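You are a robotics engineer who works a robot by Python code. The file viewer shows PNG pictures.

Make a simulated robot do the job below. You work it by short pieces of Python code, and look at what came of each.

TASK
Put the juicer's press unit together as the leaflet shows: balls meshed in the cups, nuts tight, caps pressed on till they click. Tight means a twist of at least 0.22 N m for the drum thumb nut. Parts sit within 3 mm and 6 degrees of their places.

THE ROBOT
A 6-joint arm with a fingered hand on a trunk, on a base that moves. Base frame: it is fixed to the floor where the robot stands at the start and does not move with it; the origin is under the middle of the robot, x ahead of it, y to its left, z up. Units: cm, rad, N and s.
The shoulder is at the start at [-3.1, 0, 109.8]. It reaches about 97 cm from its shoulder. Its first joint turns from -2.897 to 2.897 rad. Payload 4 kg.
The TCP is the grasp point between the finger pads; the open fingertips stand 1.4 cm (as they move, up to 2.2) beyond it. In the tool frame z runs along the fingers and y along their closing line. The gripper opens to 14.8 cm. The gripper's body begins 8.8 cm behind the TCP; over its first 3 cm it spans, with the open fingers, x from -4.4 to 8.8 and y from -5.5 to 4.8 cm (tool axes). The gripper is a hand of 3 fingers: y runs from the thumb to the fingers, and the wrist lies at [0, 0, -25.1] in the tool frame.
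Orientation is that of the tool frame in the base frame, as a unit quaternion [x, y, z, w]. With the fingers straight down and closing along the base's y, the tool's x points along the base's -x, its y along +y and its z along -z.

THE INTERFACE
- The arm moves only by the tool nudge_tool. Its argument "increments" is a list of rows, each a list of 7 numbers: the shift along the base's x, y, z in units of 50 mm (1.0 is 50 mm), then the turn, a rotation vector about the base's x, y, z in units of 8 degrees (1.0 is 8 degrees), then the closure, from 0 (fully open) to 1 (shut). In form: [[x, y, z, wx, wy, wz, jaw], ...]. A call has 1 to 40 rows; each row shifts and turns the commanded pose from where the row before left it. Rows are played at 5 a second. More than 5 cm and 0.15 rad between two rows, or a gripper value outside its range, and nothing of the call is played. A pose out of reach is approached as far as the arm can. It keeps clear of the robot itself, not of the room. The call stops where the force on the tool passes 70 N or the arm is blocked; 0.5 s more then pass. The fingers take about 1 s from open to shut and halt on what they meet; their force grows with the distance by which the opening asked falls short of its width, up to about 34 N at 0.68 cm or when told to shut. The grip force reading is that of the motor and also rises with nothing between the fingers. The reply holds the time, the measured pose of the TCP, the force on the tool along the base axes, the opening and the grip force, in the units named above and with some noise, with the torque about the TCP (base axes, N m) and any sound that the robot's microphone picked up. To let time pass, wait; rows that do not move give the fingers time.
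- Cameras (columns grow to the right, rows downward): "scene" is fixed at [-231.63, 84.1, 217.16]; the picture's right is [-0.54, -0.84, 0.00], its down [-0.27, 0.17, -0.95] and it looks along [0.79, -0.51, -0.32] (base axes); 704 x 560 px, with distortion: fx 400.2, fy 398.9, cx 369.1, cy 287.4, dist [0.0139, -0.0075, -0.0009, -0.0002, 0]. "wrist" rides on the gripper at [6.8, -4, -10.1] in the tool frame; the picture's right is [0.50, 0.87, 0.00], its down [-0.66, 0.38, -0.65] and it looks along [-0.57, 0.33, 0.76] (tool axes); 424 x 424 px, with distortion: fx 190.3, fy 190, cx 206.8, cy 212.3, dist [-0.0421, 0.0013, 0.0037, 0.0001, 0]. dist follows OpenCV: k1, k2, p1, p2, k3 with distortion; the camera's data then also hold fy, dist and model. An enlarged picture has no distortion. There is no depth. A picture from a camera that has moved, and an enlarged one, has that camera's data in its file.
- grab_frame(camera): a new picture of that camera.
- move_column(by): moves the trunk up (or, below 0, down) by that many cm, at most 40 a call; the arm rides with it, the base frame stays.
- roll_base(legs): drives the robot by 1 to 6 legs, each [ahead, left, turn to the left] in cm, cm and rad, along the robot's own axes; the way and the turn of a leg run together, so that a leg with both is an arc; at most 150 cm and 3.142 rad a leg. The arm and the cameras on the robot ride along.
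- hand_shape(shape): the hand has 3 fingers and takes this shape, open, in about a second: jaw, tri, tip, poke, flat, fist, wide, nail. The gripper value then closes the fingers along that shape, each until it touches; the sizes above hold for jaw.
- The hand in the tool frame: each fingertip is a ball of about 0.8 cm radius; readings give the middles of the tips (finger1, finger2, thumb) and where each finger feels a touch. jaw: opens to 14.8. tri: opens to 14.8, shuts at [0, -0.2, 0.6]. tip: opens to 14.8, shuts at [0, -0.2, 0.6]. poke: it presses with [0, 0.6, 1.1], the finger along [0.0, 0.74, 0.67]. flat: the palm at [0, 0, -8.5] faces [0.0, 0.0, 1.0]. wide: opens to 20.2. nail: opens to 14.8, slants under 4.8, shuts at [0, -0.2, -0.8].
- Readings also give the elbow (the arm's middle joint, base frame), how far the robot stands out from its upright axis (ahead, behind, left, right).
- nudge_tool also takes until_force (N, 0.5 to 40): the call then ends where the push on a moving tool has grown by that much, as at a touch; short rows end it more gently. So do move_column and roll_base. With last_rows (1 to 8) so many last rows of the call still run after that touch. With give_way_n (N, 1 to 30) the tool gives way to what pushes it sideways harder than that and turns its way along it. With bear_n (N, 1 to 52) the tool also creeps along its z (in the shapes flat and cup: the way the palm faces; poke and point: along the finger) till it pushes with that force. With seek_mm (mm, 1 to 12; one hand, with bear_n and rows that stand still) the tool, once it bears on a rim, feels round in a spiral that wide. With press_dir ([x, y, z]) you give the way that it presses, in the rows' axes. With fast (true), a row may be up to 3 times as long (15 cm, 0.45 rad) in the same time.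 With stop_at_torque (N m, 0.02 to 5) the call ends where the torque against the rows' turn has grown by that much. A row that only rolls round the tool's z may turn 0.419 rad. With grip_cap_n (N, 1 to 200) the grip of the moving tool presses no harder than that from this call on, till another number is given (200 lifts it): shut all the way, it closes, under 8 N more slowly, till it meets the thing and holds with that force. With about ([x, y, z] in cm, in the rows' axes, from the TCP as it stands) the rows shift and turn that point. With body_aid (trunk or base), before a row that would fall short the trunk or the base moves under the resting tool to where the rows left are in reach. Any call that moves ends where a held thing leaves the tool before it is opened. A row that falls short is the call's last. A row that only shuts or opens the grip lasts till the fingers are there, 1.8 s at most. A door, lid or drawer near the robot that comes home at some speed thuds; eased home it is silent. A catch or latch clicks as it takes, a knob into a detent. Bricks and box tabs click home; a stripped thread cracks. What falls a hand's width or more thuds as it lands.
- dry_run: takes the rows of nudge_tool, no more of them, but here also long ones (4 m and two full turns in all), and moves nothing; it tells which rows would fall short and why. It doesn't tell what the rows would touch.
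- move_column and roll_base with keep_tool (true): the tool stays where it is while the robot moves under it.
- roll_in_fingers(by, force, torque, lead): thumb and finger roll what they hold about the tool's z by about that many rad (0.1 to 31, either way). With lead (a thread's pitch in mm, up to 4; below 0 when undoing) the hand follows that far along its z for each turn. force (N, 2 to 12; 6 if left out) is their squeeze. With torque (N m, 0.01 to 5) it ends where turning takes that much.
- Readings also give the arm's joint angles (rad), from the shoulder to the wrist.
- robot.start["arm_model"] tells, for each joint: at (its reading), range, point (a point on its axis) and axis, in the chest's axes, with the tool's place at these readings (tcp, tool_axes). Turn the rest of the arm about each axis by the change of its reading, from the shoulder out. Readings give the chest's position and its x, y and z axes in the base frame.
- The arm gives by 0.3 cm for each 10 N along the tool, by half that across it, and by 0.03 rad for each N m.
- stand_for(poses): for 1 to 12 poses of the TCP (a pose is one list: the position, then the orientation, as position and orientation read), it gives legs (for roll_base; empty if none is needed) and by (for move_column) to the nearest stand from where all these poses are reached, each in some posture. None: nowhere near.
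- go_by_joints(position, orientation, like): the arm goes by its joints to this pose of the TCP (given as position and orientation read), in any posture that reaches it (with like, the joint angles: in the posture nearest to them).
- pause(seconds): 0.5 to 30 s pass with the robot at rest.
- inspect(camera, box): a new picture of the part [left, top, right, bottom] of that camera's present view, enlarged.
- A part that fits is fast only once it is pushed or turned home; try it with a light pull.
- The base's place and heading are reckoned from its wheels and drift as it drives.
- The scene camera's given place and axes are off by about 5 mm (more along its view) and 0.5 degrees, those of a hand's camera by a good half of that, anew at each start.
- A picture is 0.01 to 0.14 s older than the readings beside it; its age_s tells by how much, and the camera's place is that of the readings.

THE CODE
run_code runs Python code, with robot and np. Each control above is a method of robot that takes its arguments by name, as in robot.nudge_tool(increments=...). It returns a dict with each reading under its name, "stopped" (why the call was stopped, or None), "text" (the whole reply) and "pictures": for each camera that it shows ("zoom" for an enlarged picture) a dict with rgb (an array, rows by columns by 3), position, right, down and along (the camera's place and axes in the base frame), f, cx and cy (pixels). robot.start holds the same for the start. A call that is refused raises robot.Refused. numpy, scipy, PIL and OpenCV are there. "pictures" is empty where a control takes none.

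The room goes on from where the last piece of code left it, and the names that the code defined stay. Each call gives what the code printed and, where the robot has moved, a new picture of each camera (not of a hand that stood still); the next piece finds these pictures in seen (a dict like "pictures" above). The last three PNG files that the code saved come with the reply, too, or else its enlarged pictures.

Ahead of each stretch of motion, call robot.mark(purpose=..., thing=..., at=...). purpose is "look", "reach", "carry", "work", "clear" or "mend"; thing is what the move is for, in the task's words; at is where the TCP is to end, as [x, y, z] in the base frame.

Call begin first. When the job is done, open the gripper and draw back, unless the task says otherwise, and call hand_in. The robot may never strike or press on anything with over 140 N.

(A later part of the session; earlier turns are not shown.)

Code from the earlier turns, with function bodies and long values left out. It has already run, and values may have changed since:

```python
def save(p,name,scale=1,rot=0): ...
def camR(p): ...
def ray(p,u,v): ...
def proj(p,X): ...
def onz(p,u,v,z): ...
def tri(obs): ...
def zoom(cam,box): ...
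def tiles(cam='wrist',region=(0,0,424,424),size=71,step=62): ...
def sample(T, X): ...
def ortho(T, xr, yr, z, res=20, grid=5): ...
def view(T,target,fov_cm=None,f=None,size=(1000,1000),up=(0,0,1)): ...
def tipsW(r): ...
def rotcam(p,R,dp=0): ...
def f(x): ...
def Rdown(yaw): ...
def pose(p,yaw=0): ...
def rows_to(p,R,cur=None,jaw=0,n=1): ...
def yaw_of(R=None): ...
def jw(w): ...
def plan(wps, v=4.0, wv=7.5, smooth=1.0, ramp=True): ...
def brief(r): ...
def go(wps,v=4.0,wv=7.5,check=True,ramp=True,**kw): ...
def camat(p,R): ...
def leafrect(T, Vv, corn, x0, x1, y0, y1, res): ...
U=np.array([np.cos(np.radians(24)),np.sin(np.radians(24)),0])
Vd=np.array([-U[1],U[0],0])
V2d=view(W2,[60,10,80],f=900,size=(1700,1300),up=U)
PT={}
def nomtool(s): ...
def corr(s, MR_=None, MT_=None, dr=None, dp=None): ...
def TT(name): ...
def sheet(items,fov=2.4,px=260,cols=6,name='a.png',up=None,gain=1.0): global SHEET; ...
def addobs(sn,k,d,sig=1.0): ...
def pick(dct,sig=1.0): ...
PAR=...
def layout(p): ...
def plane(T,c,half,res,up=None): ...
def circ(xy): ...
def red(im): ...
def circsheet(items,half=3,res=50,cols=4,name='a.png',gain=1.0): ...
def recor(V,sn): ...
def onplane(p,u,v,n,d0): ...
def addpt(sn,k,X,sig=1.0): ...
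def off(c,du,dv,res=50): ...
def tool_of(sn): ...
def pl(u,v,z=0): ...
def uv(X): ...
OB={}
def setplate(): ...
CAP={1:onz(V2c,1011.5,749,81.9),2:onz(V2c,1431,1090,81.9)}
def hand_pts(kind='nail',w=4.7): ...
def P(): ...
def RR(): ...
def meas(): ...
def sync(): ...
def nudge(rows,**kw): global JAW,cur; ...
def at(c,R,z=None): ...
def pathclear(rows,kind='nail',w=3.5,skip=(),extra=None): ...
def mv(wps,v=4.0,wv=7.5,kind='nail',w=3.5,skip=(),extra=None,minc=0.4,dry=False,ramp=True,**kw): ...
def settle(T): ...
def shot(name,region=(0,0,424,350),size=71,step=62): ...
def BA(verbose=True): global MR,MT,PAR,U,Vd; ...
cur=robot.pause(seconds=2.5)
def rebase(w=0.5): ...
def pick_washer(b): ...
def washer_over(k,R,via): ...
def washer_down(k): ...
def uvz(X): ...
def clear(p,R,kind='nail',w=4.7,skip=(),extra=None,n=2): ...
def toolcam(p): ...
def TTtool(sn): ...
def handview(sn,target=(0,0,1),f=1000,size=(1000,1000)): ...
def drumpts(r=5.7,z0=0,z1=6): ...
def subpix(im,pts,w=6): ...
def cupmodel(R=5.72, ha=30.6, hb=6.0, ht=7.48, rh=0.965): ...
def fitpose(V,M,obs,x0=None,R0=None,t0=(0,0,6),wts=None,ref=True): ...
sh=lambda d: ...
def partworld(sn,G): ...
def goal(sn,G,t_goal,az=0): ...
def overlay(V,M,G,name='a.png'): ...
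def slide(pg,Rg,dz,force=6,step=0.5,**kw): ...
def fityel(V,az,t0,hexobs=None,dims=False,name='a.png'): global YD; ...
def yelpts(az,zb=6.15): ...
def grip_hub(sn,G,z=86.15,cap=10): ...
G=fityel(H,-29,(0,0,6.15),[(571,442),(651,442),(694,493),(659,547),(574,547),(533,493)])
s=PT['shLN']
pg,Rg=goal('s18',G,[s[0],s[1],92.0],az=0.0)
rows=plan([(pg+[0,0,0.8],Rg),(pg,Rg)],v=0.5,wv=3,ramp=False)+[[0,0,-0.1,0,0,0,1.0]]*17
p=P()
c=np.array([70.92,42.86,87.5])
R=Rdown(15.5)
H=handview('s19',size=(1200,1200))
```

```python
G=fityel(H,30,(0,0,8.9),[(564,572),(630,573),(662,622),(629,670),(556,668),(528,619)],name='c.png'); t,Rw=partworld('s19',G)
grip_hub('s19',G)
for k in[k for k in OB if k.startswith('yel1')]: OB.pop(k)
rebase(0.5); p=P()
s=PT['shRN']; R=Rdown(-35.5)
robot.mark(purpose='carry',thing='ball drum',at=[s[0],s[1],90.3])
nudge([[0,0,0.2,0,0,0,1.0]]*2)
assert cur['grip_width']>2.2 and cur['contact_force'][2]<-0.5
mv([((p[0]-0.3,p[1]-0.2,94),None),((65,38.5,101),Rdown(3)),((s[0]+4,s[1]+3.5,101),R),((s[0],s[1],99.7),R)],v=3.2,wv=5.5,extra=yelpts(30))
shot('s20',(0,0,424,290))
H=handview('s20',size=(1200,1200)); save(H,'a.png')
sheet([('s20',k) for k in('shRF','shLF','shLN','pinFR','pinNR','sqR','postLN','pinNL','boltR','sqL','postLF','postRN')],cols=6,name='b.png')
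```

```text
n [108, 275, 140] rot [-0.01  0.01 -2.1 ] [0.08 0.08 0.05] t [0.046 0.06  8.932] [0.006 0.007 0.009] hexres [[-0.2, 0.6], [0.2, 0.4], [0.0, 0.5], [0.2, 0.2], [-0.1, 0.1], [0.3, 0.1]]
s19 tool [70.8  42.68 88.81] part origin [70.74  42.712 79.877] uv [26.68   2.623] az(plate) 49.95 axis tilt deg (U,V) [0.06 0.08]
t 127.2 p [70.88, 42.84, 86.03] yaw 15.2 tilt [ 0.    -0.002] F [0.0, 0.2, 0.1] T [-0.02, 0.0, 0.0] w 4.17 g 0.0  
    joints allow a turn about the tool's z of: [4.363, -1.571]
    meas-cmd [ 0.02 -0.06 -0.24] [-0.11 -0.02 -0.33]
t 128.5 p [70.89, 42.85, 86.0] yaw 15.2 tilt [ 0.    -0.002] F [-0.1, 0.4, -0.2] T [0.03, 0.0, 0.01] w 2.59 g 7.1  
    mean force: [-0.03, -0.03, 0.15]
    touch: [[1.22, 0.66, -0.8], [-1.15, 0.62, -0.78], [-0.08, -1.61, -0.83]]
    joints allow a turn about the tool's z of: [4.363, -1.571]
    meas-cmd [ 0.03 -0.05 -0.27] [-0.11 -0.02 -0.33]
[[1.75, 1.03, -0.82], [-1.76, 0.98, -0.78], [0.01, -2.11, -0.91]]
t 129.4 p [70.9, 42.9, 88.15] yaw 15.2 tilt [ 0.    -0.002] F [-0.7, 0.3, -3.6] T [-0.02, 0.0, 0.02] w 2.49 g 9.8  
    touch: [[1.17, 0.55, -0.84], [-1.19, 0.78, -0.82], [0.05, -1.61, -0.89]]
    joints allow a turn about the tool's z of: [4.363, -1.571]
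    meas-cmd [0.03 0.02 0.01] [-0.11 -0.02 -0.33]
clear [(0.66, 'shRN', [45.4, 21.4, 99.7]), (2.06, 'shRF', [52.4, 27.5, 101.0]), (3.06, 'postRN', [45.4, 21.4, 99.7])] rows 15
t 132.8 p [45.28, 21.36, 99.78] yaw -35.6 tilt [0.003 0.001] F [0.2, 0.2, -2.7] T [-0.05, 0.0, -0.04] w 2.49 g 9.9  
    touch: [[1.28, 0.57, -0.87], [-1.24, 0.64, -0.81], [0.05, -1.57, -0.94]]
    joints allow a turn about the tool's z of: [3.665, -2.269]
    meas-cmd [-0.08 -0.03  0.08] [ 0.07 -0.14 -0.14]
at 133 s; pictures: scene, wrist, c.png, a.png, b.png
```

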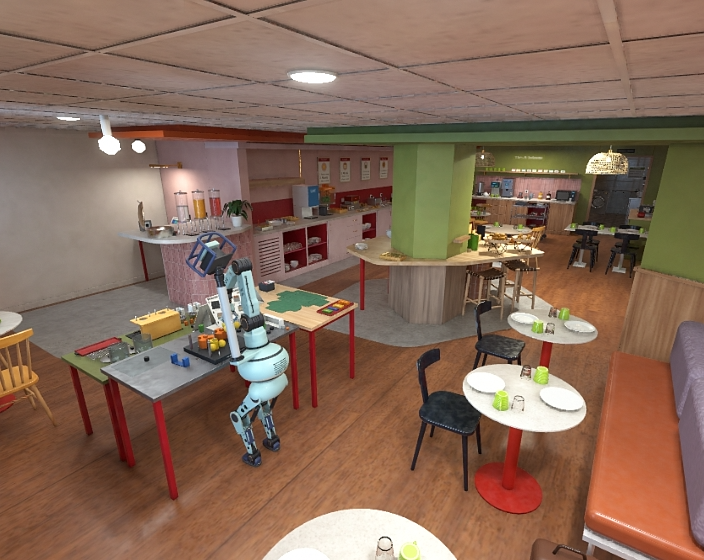

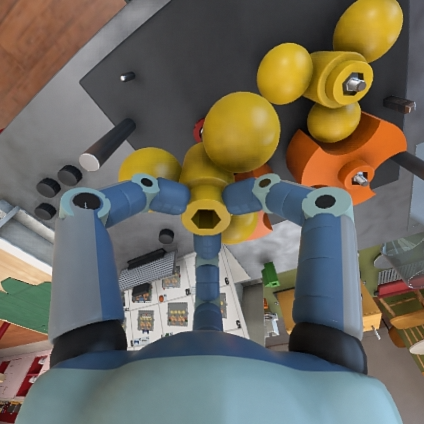

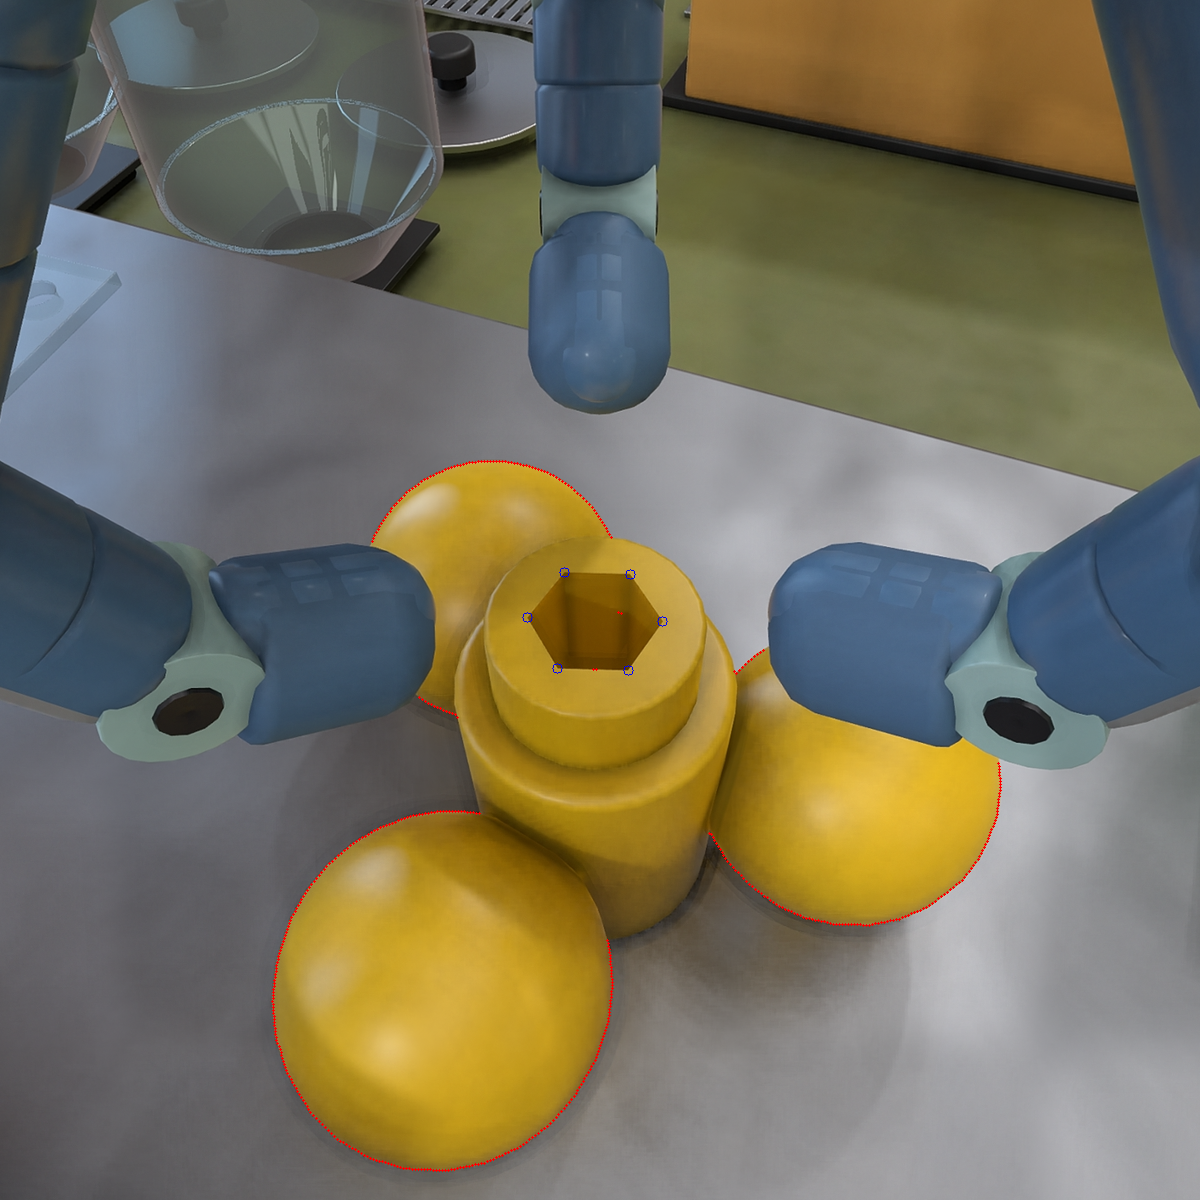

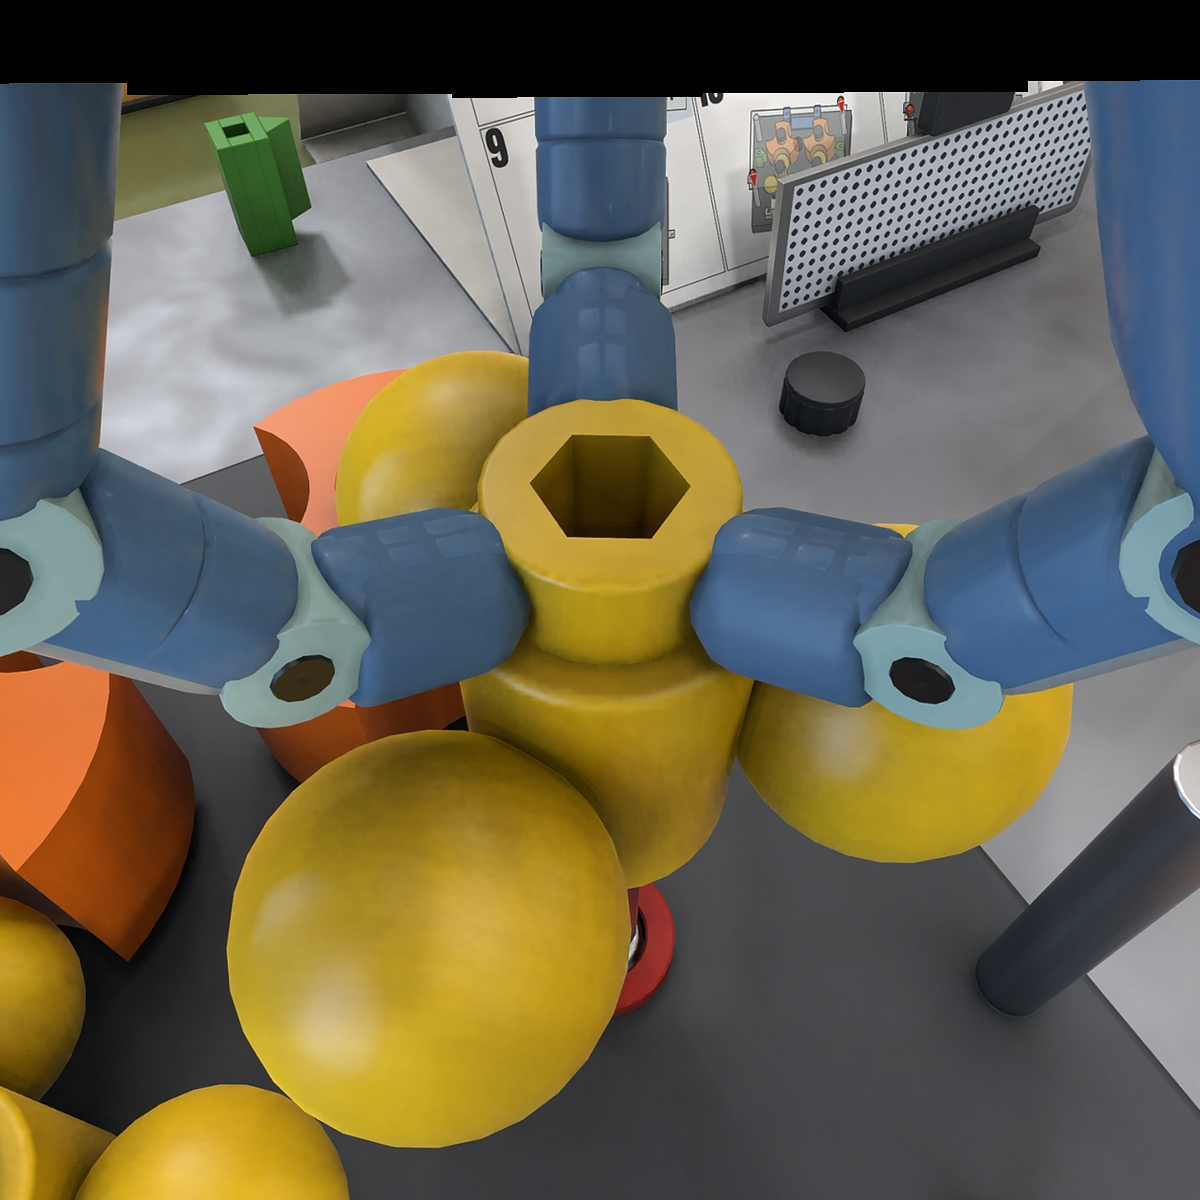

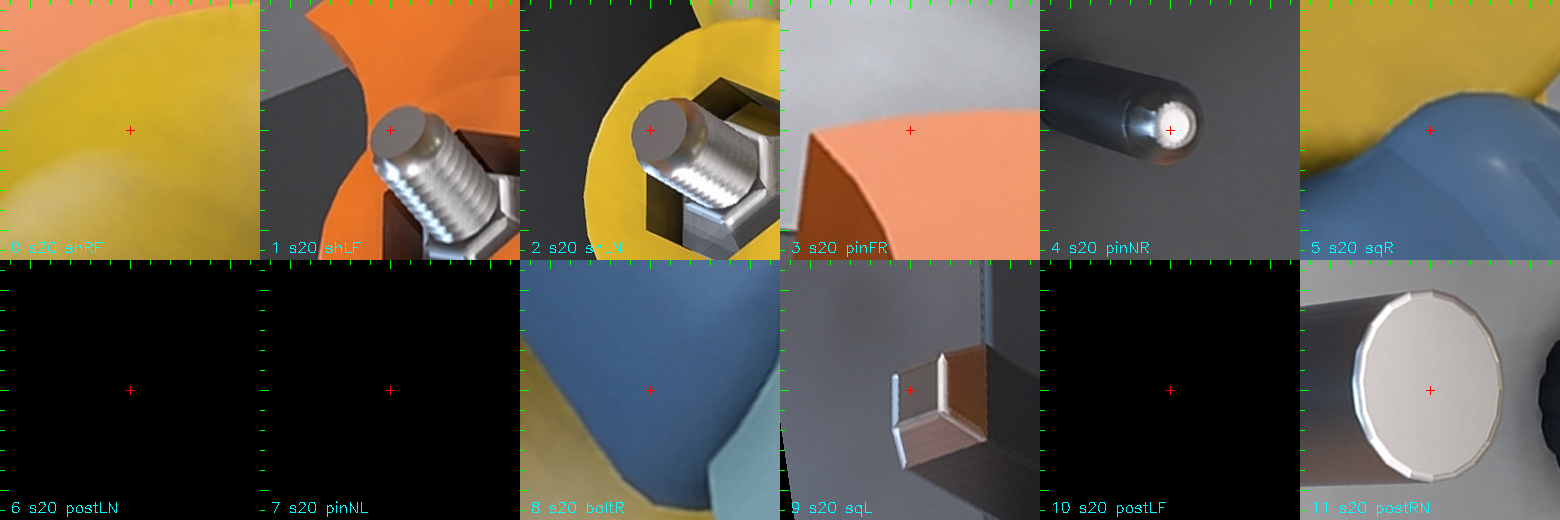

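```python
pick({1:(399,133),2:(659,127),4:(1174,125),9:(919,392),11:(1431,385)}); BA(False)
G=fityel(H,29,(0,0,6.05),[(571,435),(650,436),(690,488),(653,539),(567,538),(529,484)],name='c.png')
s=PT['shRN']; pg,Rg=goal('s20',G,[s[0],s[1],92.0],az=1.0)
assert np.linalg.norm((pg-P())[:2])<0.4 and np.degrees((Rg*RR().inv()).magnitude())<3
rows=plan([(pg+[0,0,0.8],Rg),(pg,Rg)],v=0.5,wv=3,ramp=False)+[[0,0,-0.1,0,0,0,1.0]]*17
nudge(rows,until_force=6); print(cur['fingertips'])
save(zoom('wrist',[110,70,310,270]),'a.png',2)
```

```text
MR deg [ 0.25 -0.07  0.28] [0.03 0.04 0.08] MT [ 0.347 -0.106 -0.082] [0.038 0.035 0.062] rms 0.018 worst [(0.042, ('s0', 'sqR')), (0.052, ('s0', 'pinFL')), (0.073, ('s0', 'postRF'))]
x0,y0,th 47.319 29.658 23.52 [0.039 0.038 0.001]
n [94, 311, 156] rot [ 0.74  0.21 -0.14] [0.07 0.07 0.04] t [ 0.072 -0.091  6.102] [0.006 0.005 0.006] hexres [[-0.2, 0.5], [0.1, 0.7], [-0.0, 0.5], [0.2, 0.4], [-0.1, 0.5], [-0.2, 0.4]]
s20 tool [45.22 21.35 99.71] part origin [45.128 21.326 93.603] uv [-5.334 -6.765] az(plate) -0.27 axis tilt deg (U,V) [-0.   -0.78]
delta [ 0.2   0.13 -1.6 ] [-0.71 -0.32  1.27]
t 137.6 p [45.52, 21.55, 90.32] yaw -34.6 tilt [ 0.007 -0.013] F [1.1, 0.7, -0.9] T [-0.01, 0.0, -0.01] w 2.57 g 10.5 STOP stopped in row 21: the force on the tool changed by as much as was asked; the commanded pose now lies on the row's line, as far along as the tool got
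    touch: [[1.34, 0.58, -0.92], [-1.16, 0.61, -0.87], [-0.03, -1.63, -0.87]]
    joints allow a turn about the tool's z of: [3.665, -2.269]
    stopped in row 21: the force on the tool changed by as much as was asked; the commanded pose now lies on the row's line, as far along as the tool got
[[1.73, 0.91, -0.89], [-1.66, 0.93, -0.87], [0.0, -2.17, -0.91]]
at 138 s; pictures: scene, wrist, c.png, a.png
```

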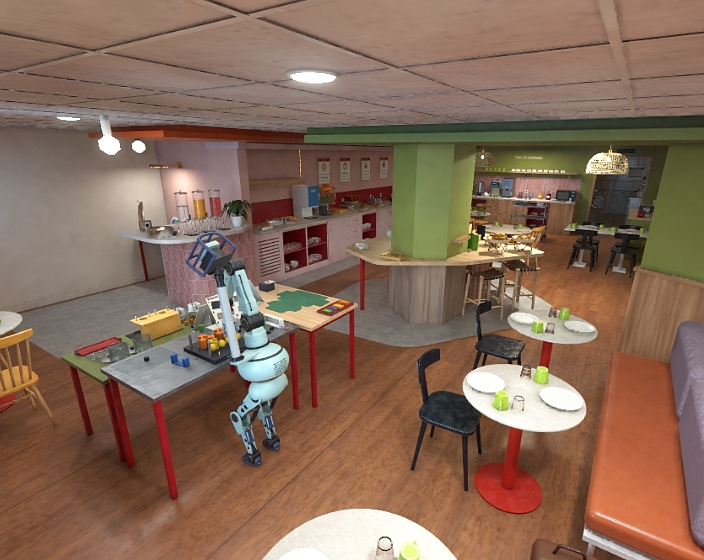

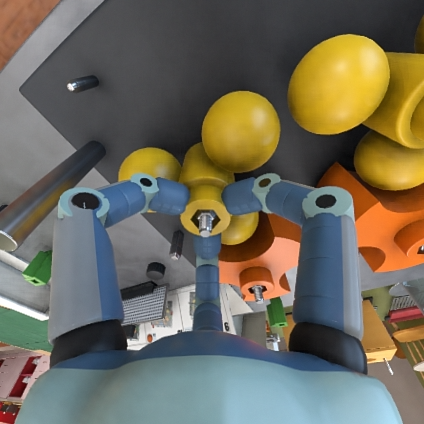

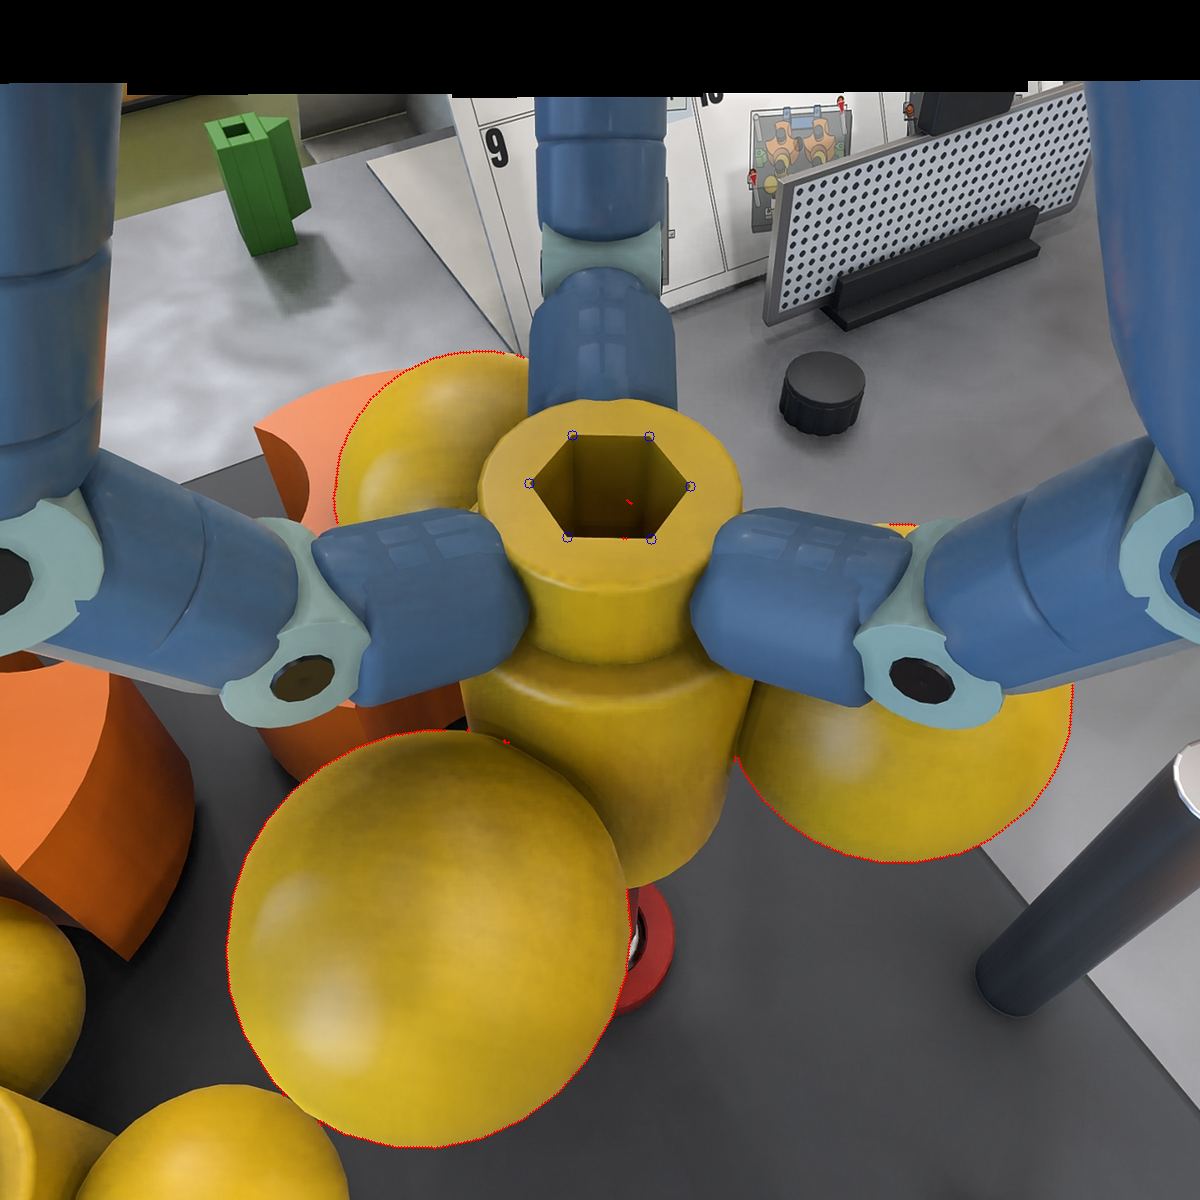

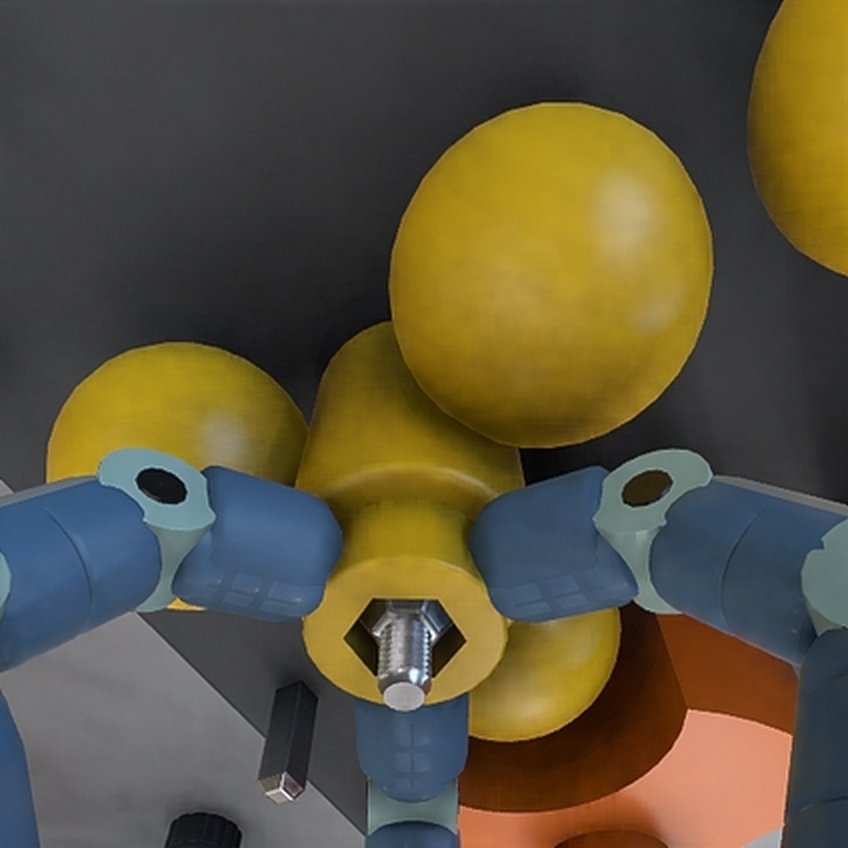

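```python
p=P(); robot.mark(purpose='clear',thing='ball drum',at=[p[0],p[1],96])
nudge([[0,0,0,0,0,0,jw(4.7)]]); rebase(0.5)
OB['dRN']=(*PT['shRN'][:2],7.0,89.9); OB['dRNh']=(*PT['shRN'][:2],1.6,91.7)
V2c=recor(V2d,'s2')
V5=view(TT('s5'),[62,-14,82],f=1300,size=(1500,900)); save(V5,'a.png')
V2t=view(TT('s2'),[62,-14,82],f=1900,size=(1500,900),up=-Vd); save(V2t,'b.png')
NUT={i+1:onz(V2c,*q,81.8) for i,q in enumerate([(927,491),(1041,923),(1160,932),(1279,863)])}
circsheet([(sn,NUT[i],(1.6,)) for sn in('s2','s5') for i in NUT]+[('s20',NUT[i],(1.6,)) for i in NUT],name='c.png')
```

```text
t 138.9 p [45.52, 21.55, 90.27] yaw -34.6 tilt [ 0.007 -0.013] F [0.2, -0.1, 0.1] T [0.01, 0.03, -0.02] w 4.81 g 0.1  
    mean force: [-0.08, 0.08, 0.18]
    joints allow a turn about the tool's z of: [3.665, -2.269]
    meas-cmd [ 0.    0.   -0.05] [0. 0. 0.]
at 139 s; pictures: scene, wrist, a.png, b.png, c.png
```

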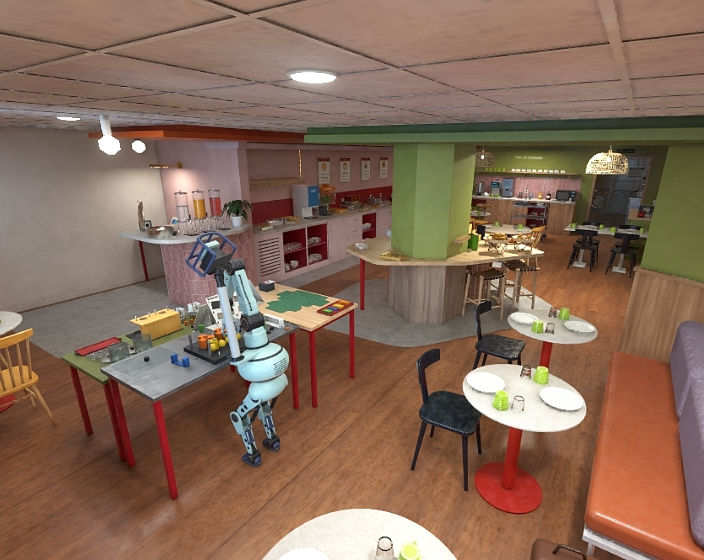

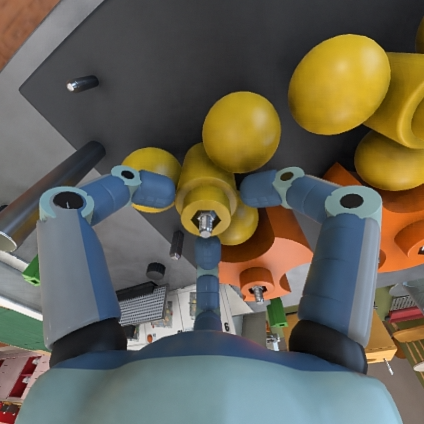

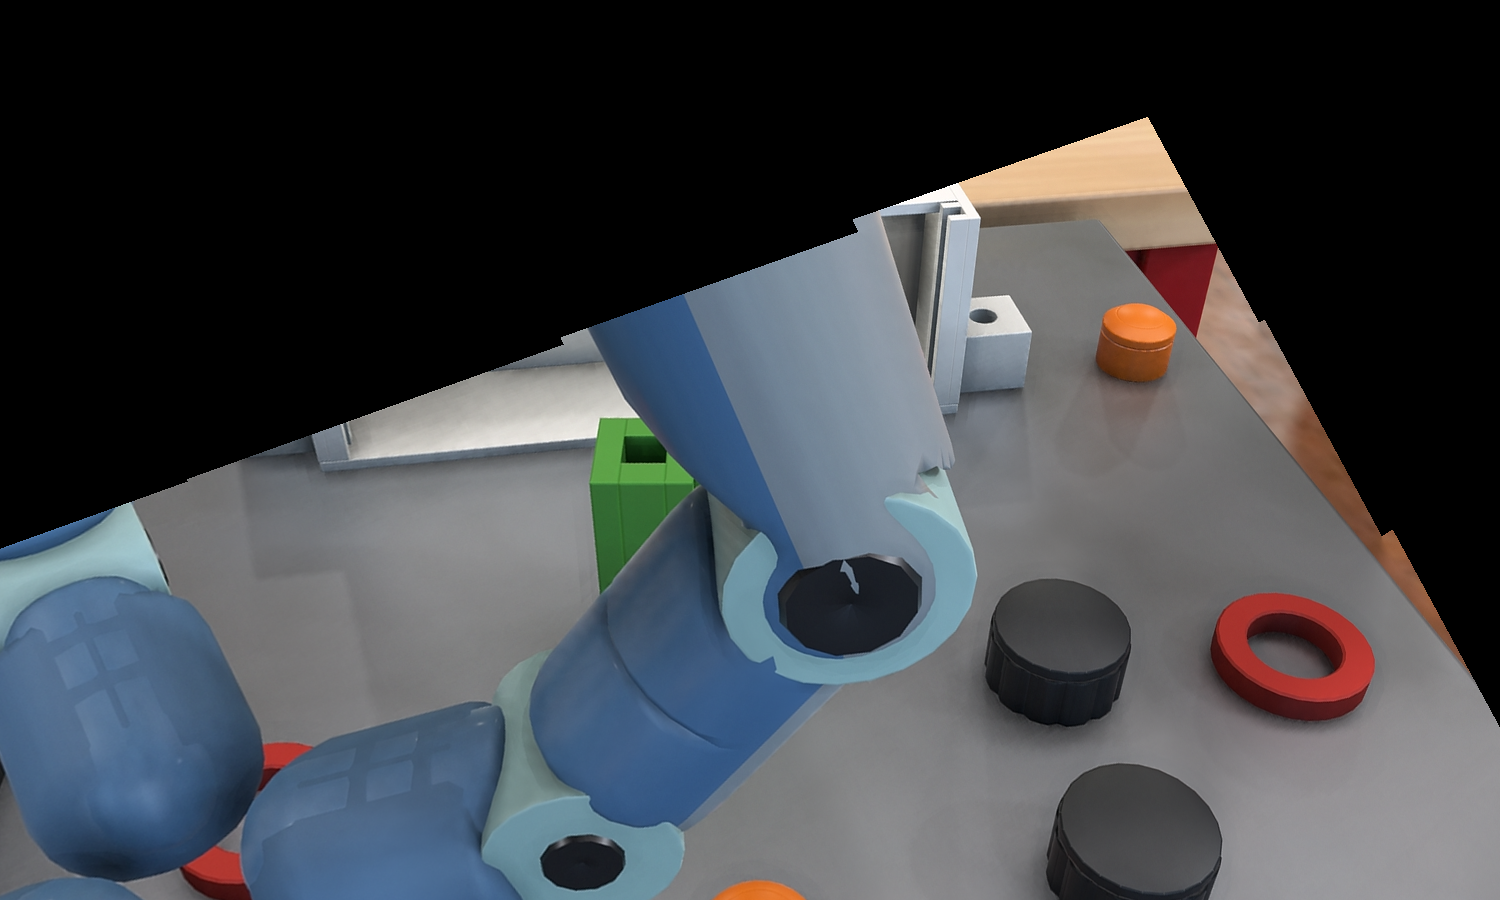

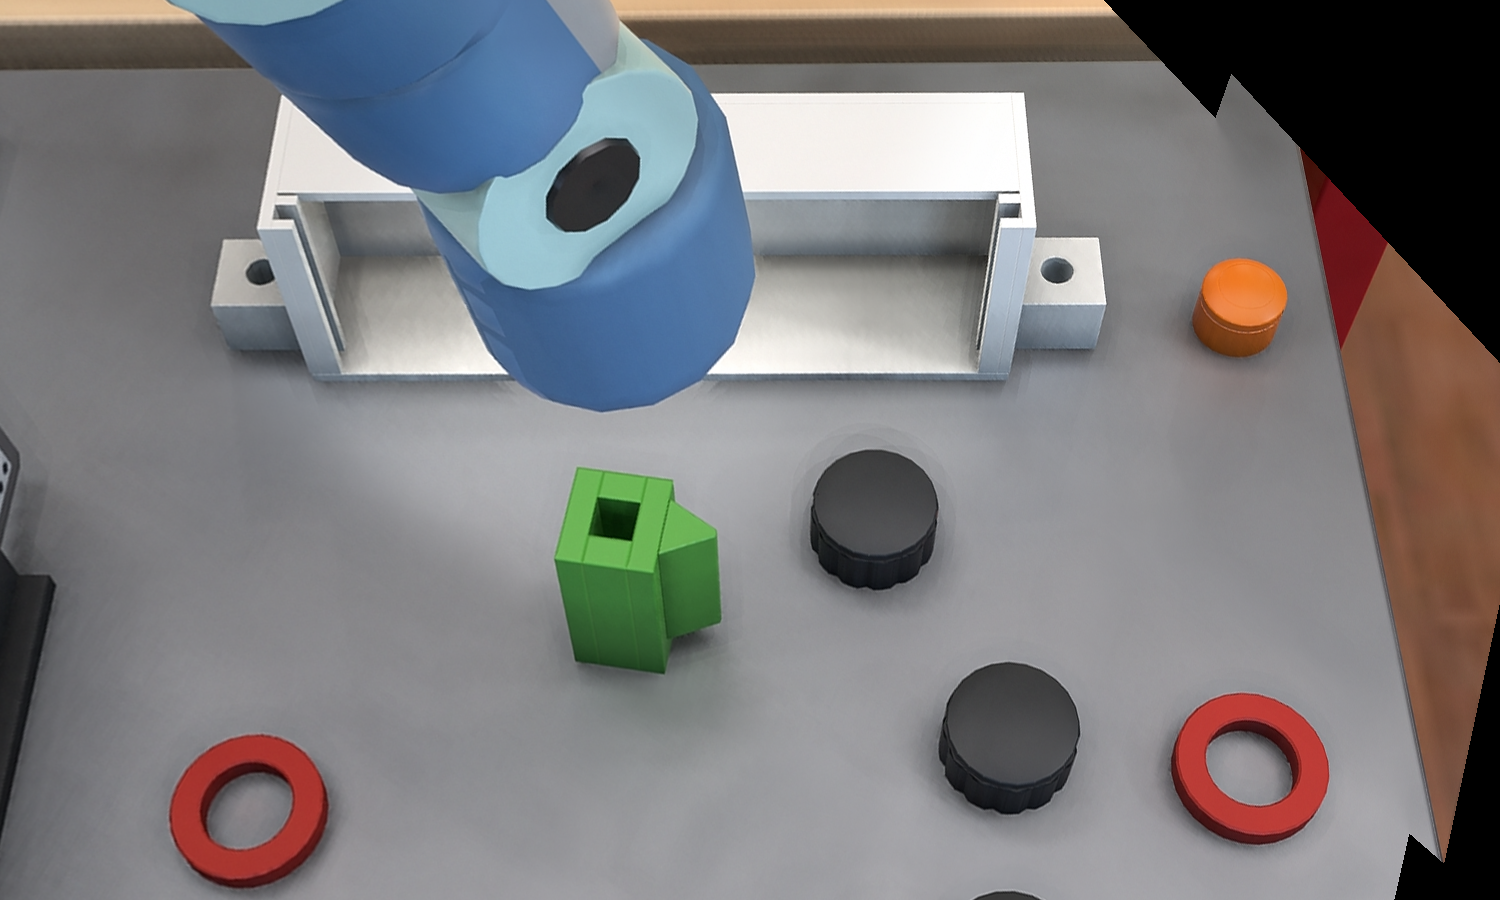

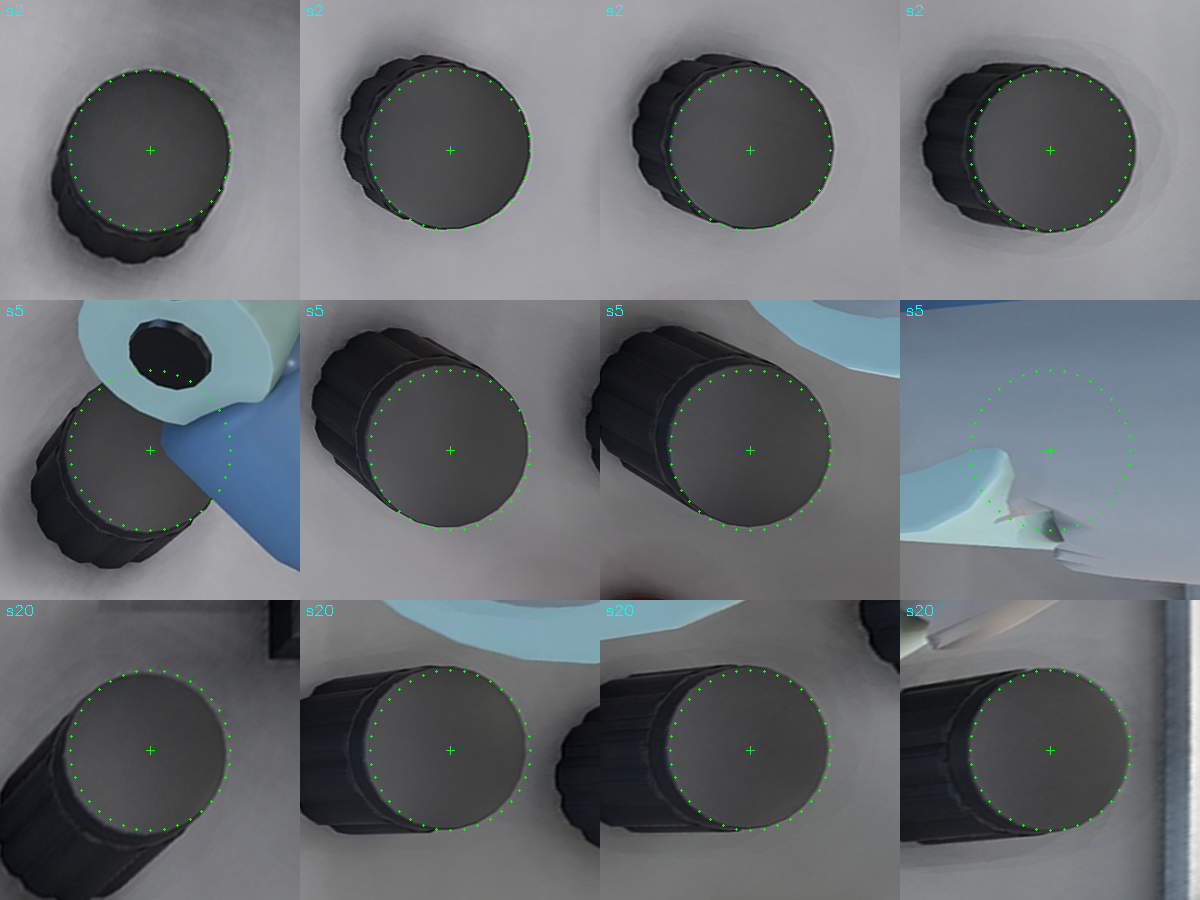

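```python
for nm,ob in [('lugN hole',[(V2t,1057,270),(V5,983,316)]),('tray top front N',[(V2t,1035,226),(V5,979,218)]),('tray bot front N',[(V2t,1008,378),(V5,957,413)]),('tray bot front F',[(V2t,315,380),(V5,321,471)]),('green2 c1',[(V2t,577,467),(V5,599,419)]),('green2 c2',[(V2t,555,559),(V5,590,484)]),('cap2',[(V2t,1244,288),(V5,1138,321)])]:
    X,e=tri(ob); print(nm,X.round(2),uvz(X),np.round(e,2))
for nm,q,z in[('tbN',(1025,93),85.6),('tbF',(281,93),85.6),('tfF',(258,229),85.6),('lugF',(261,272),82.6),('g hole',(615,519),85.5),('g fin',(717,530),85.3)]:
    X=onz(V2t,*q,z); print(nm,X.round(2),uvz(X))
```

```text
lugN hole [ 56.37 -22.94  82.04] [-12.69 -51.84  82.04] [0. 0.]
tray top front N [ 56.72 -20.32  86.85] [-11.33 -49.58  86.85] [0. 0.]
tray bot front N [ 56.7  -20.41  79.81] [-11.38 -49.65  79.81] [0.01 0.01]
tray bot front F [ 75.1  -12.46  79.87] [  8.66 -49.71  79.87] [0.03 0.03]
green2 c1 [64.83 -9.93 85.42] [  0.26 -43.28  85.42] [0.01 0.01]
green2 c2 [64.16 -7.4  85.44] [  0.65 -40.7   85.44] [0. 0.]
cap2 [ 51.33 -24.85  81.48] [-18.07 -51.58  81.48] [0. 0.]
tbN [ 58.7  -25.69  85.6 ] [-11.65 -55.29  85.6 ]
tbF [ 77.83 -17.61  85.6 ] [  9.12 -55.52  85.6 ]
tfF [ 75.88 -13.17  85.6 ] [  9.09 -50.67  85.6 ]
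lugF [ 76.9  -13.68  82.6 ] [  9.82 -51.54  82.6 ]
g hole [63.3  -8.92 85.5 ] [ -0.75 -41.75  85.5 ]
g fin [60.96 -9.71 85.3 ] [ -3.21 -41.55  85.3 ]
at 139 s; pictures: none, as the robot has not moved
```

```python
OB['tray']=(*pl(-1.35,-52)[:2],PAR['th'],10.1,2.4,87.1); OB['traylug']=(*pl(-1.35,-51.8)[:2],PAR['th'],12.7,1.3,82.3)
OB['green2']=(*pl(-0.75,-41.85)[:2],PAR['th']-0.14,1.25,1.3,85.6); OB['green2f']=(*pl(-2.4,-41.6)[:2],0.9,85.5)
CAP[1]=onz(V2c,1011.5,749,81.75); CAP[2]=np.array([51.33,-24.8,81.7])
for i in CAP: OB['cap%d'%i]=(*CAP[i][:2],1.25,81.9)
for i in NUT:
    NUT[i]=NUT[i]+0.03*U*(i>1); OB['nut%d'%i]=(*NUT[i][:2],1.65,81.8)
gone=()
for i in(1,2,3,4):
    gone+=('nut%d'%i,)
    print(i,NUT[i].round(2),[(y,)+clear([*NUT[i][:2],80.25],Rdown(y),w=4.2,skip=gone,n=1)[0] for y in range(-120,31,15)])
```

```text
1 [68.42  9.5  81.8 ] [(-120, -0.04, 'sieve'), (-105, -0.03, 'sieve'), (-90, -0.04, 'sieve'), (-75, -0.03, 'sieve'), (-60, -1.38, 'sieve'), (-45, -2.54, 'sieve'), (-30, -2.51, 'sieve'), (-15, -1.32, 'sieve'), (0, -0.04, 'sieve'), (15, -0.03, 'sieve'), (30, -0.04, 'sieve')]
2 [50.99 -3.82 81.8 ] [(-120, -0.34, 'nut3'), (-105, -0.78, 'nut3'), (-90, -0.67, 'nut3'), (-75, 0.12, 'nut3'), (-60, 1.25, 'nut3'), (-45, 2.33, 'nut3'), (-30, 1.84, 'nut3'), (-15, 0.7, 'nut3'), (0, -0.34, 'nut3'), (15, -0.78, 'nut3'), (30, -0.67, 'nut3')]
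3 [52.89 -9.38 81.8 ] [(-120, 2.64, 'green2f'), (-105, 1.66, 'nut4'), (-90, 0.62, 'nut4'), (-75, -0.01, 'nut4'), (-60, 0.09, 'nut4'), (-45, 0.85, 'nut4'), (-30, 0.58, 'green2f'), (-15, 1.24, 'green2f'), (0, 2.64, 'green2f'), (15, 1.66, 'nut4'), (30, 0.62, 'nut4')]
4 [ 58.36 -13.86  81.8 ] [(-120, -1.54, 'tray'), (-105, -1.99, 'tray'), (-90, -2.02, 'tray'), (-75, -1.63, 'tray'), (-60, -0.84, 'tray'), (-45, 0.28, 'tray'), (-30, 0.64, 'tray'), (-15, -0.71, 'tray'), (0, -1.54, 'tray'), (15, -1.99, 'tray'), (30, -2.02, 'tray')]
at 139 s; pictures: none, as the robot has not moved
```

```python
Va=view(TT('s2'),pl(16.3,-37,84),f=2600,size=(1400,700)); Vb=view(TT('s20'),pl(16.3,-37,84),f=2400,size=(1400,700)); Vc=view(TT('s13')+TT('s12')[:0],pl(16.3,-37,84),f=1800,size=(1400,700))
save(np.vstack([Va['rgb'],Vb['rgb']]),'a.png')
Vc=view(TT('s3'),pl(16.3,-34,83),f=1300,size=(1400,700)); Vd_=view(TT('s12'),pl(16.3,-37,84),f=1800,size=(1400,700)); save(np.vstack([Vc['rgb'],Vd_['rgb']]),'b.png')
```

```text
at 139 s; pictures: a.png, b.png
```

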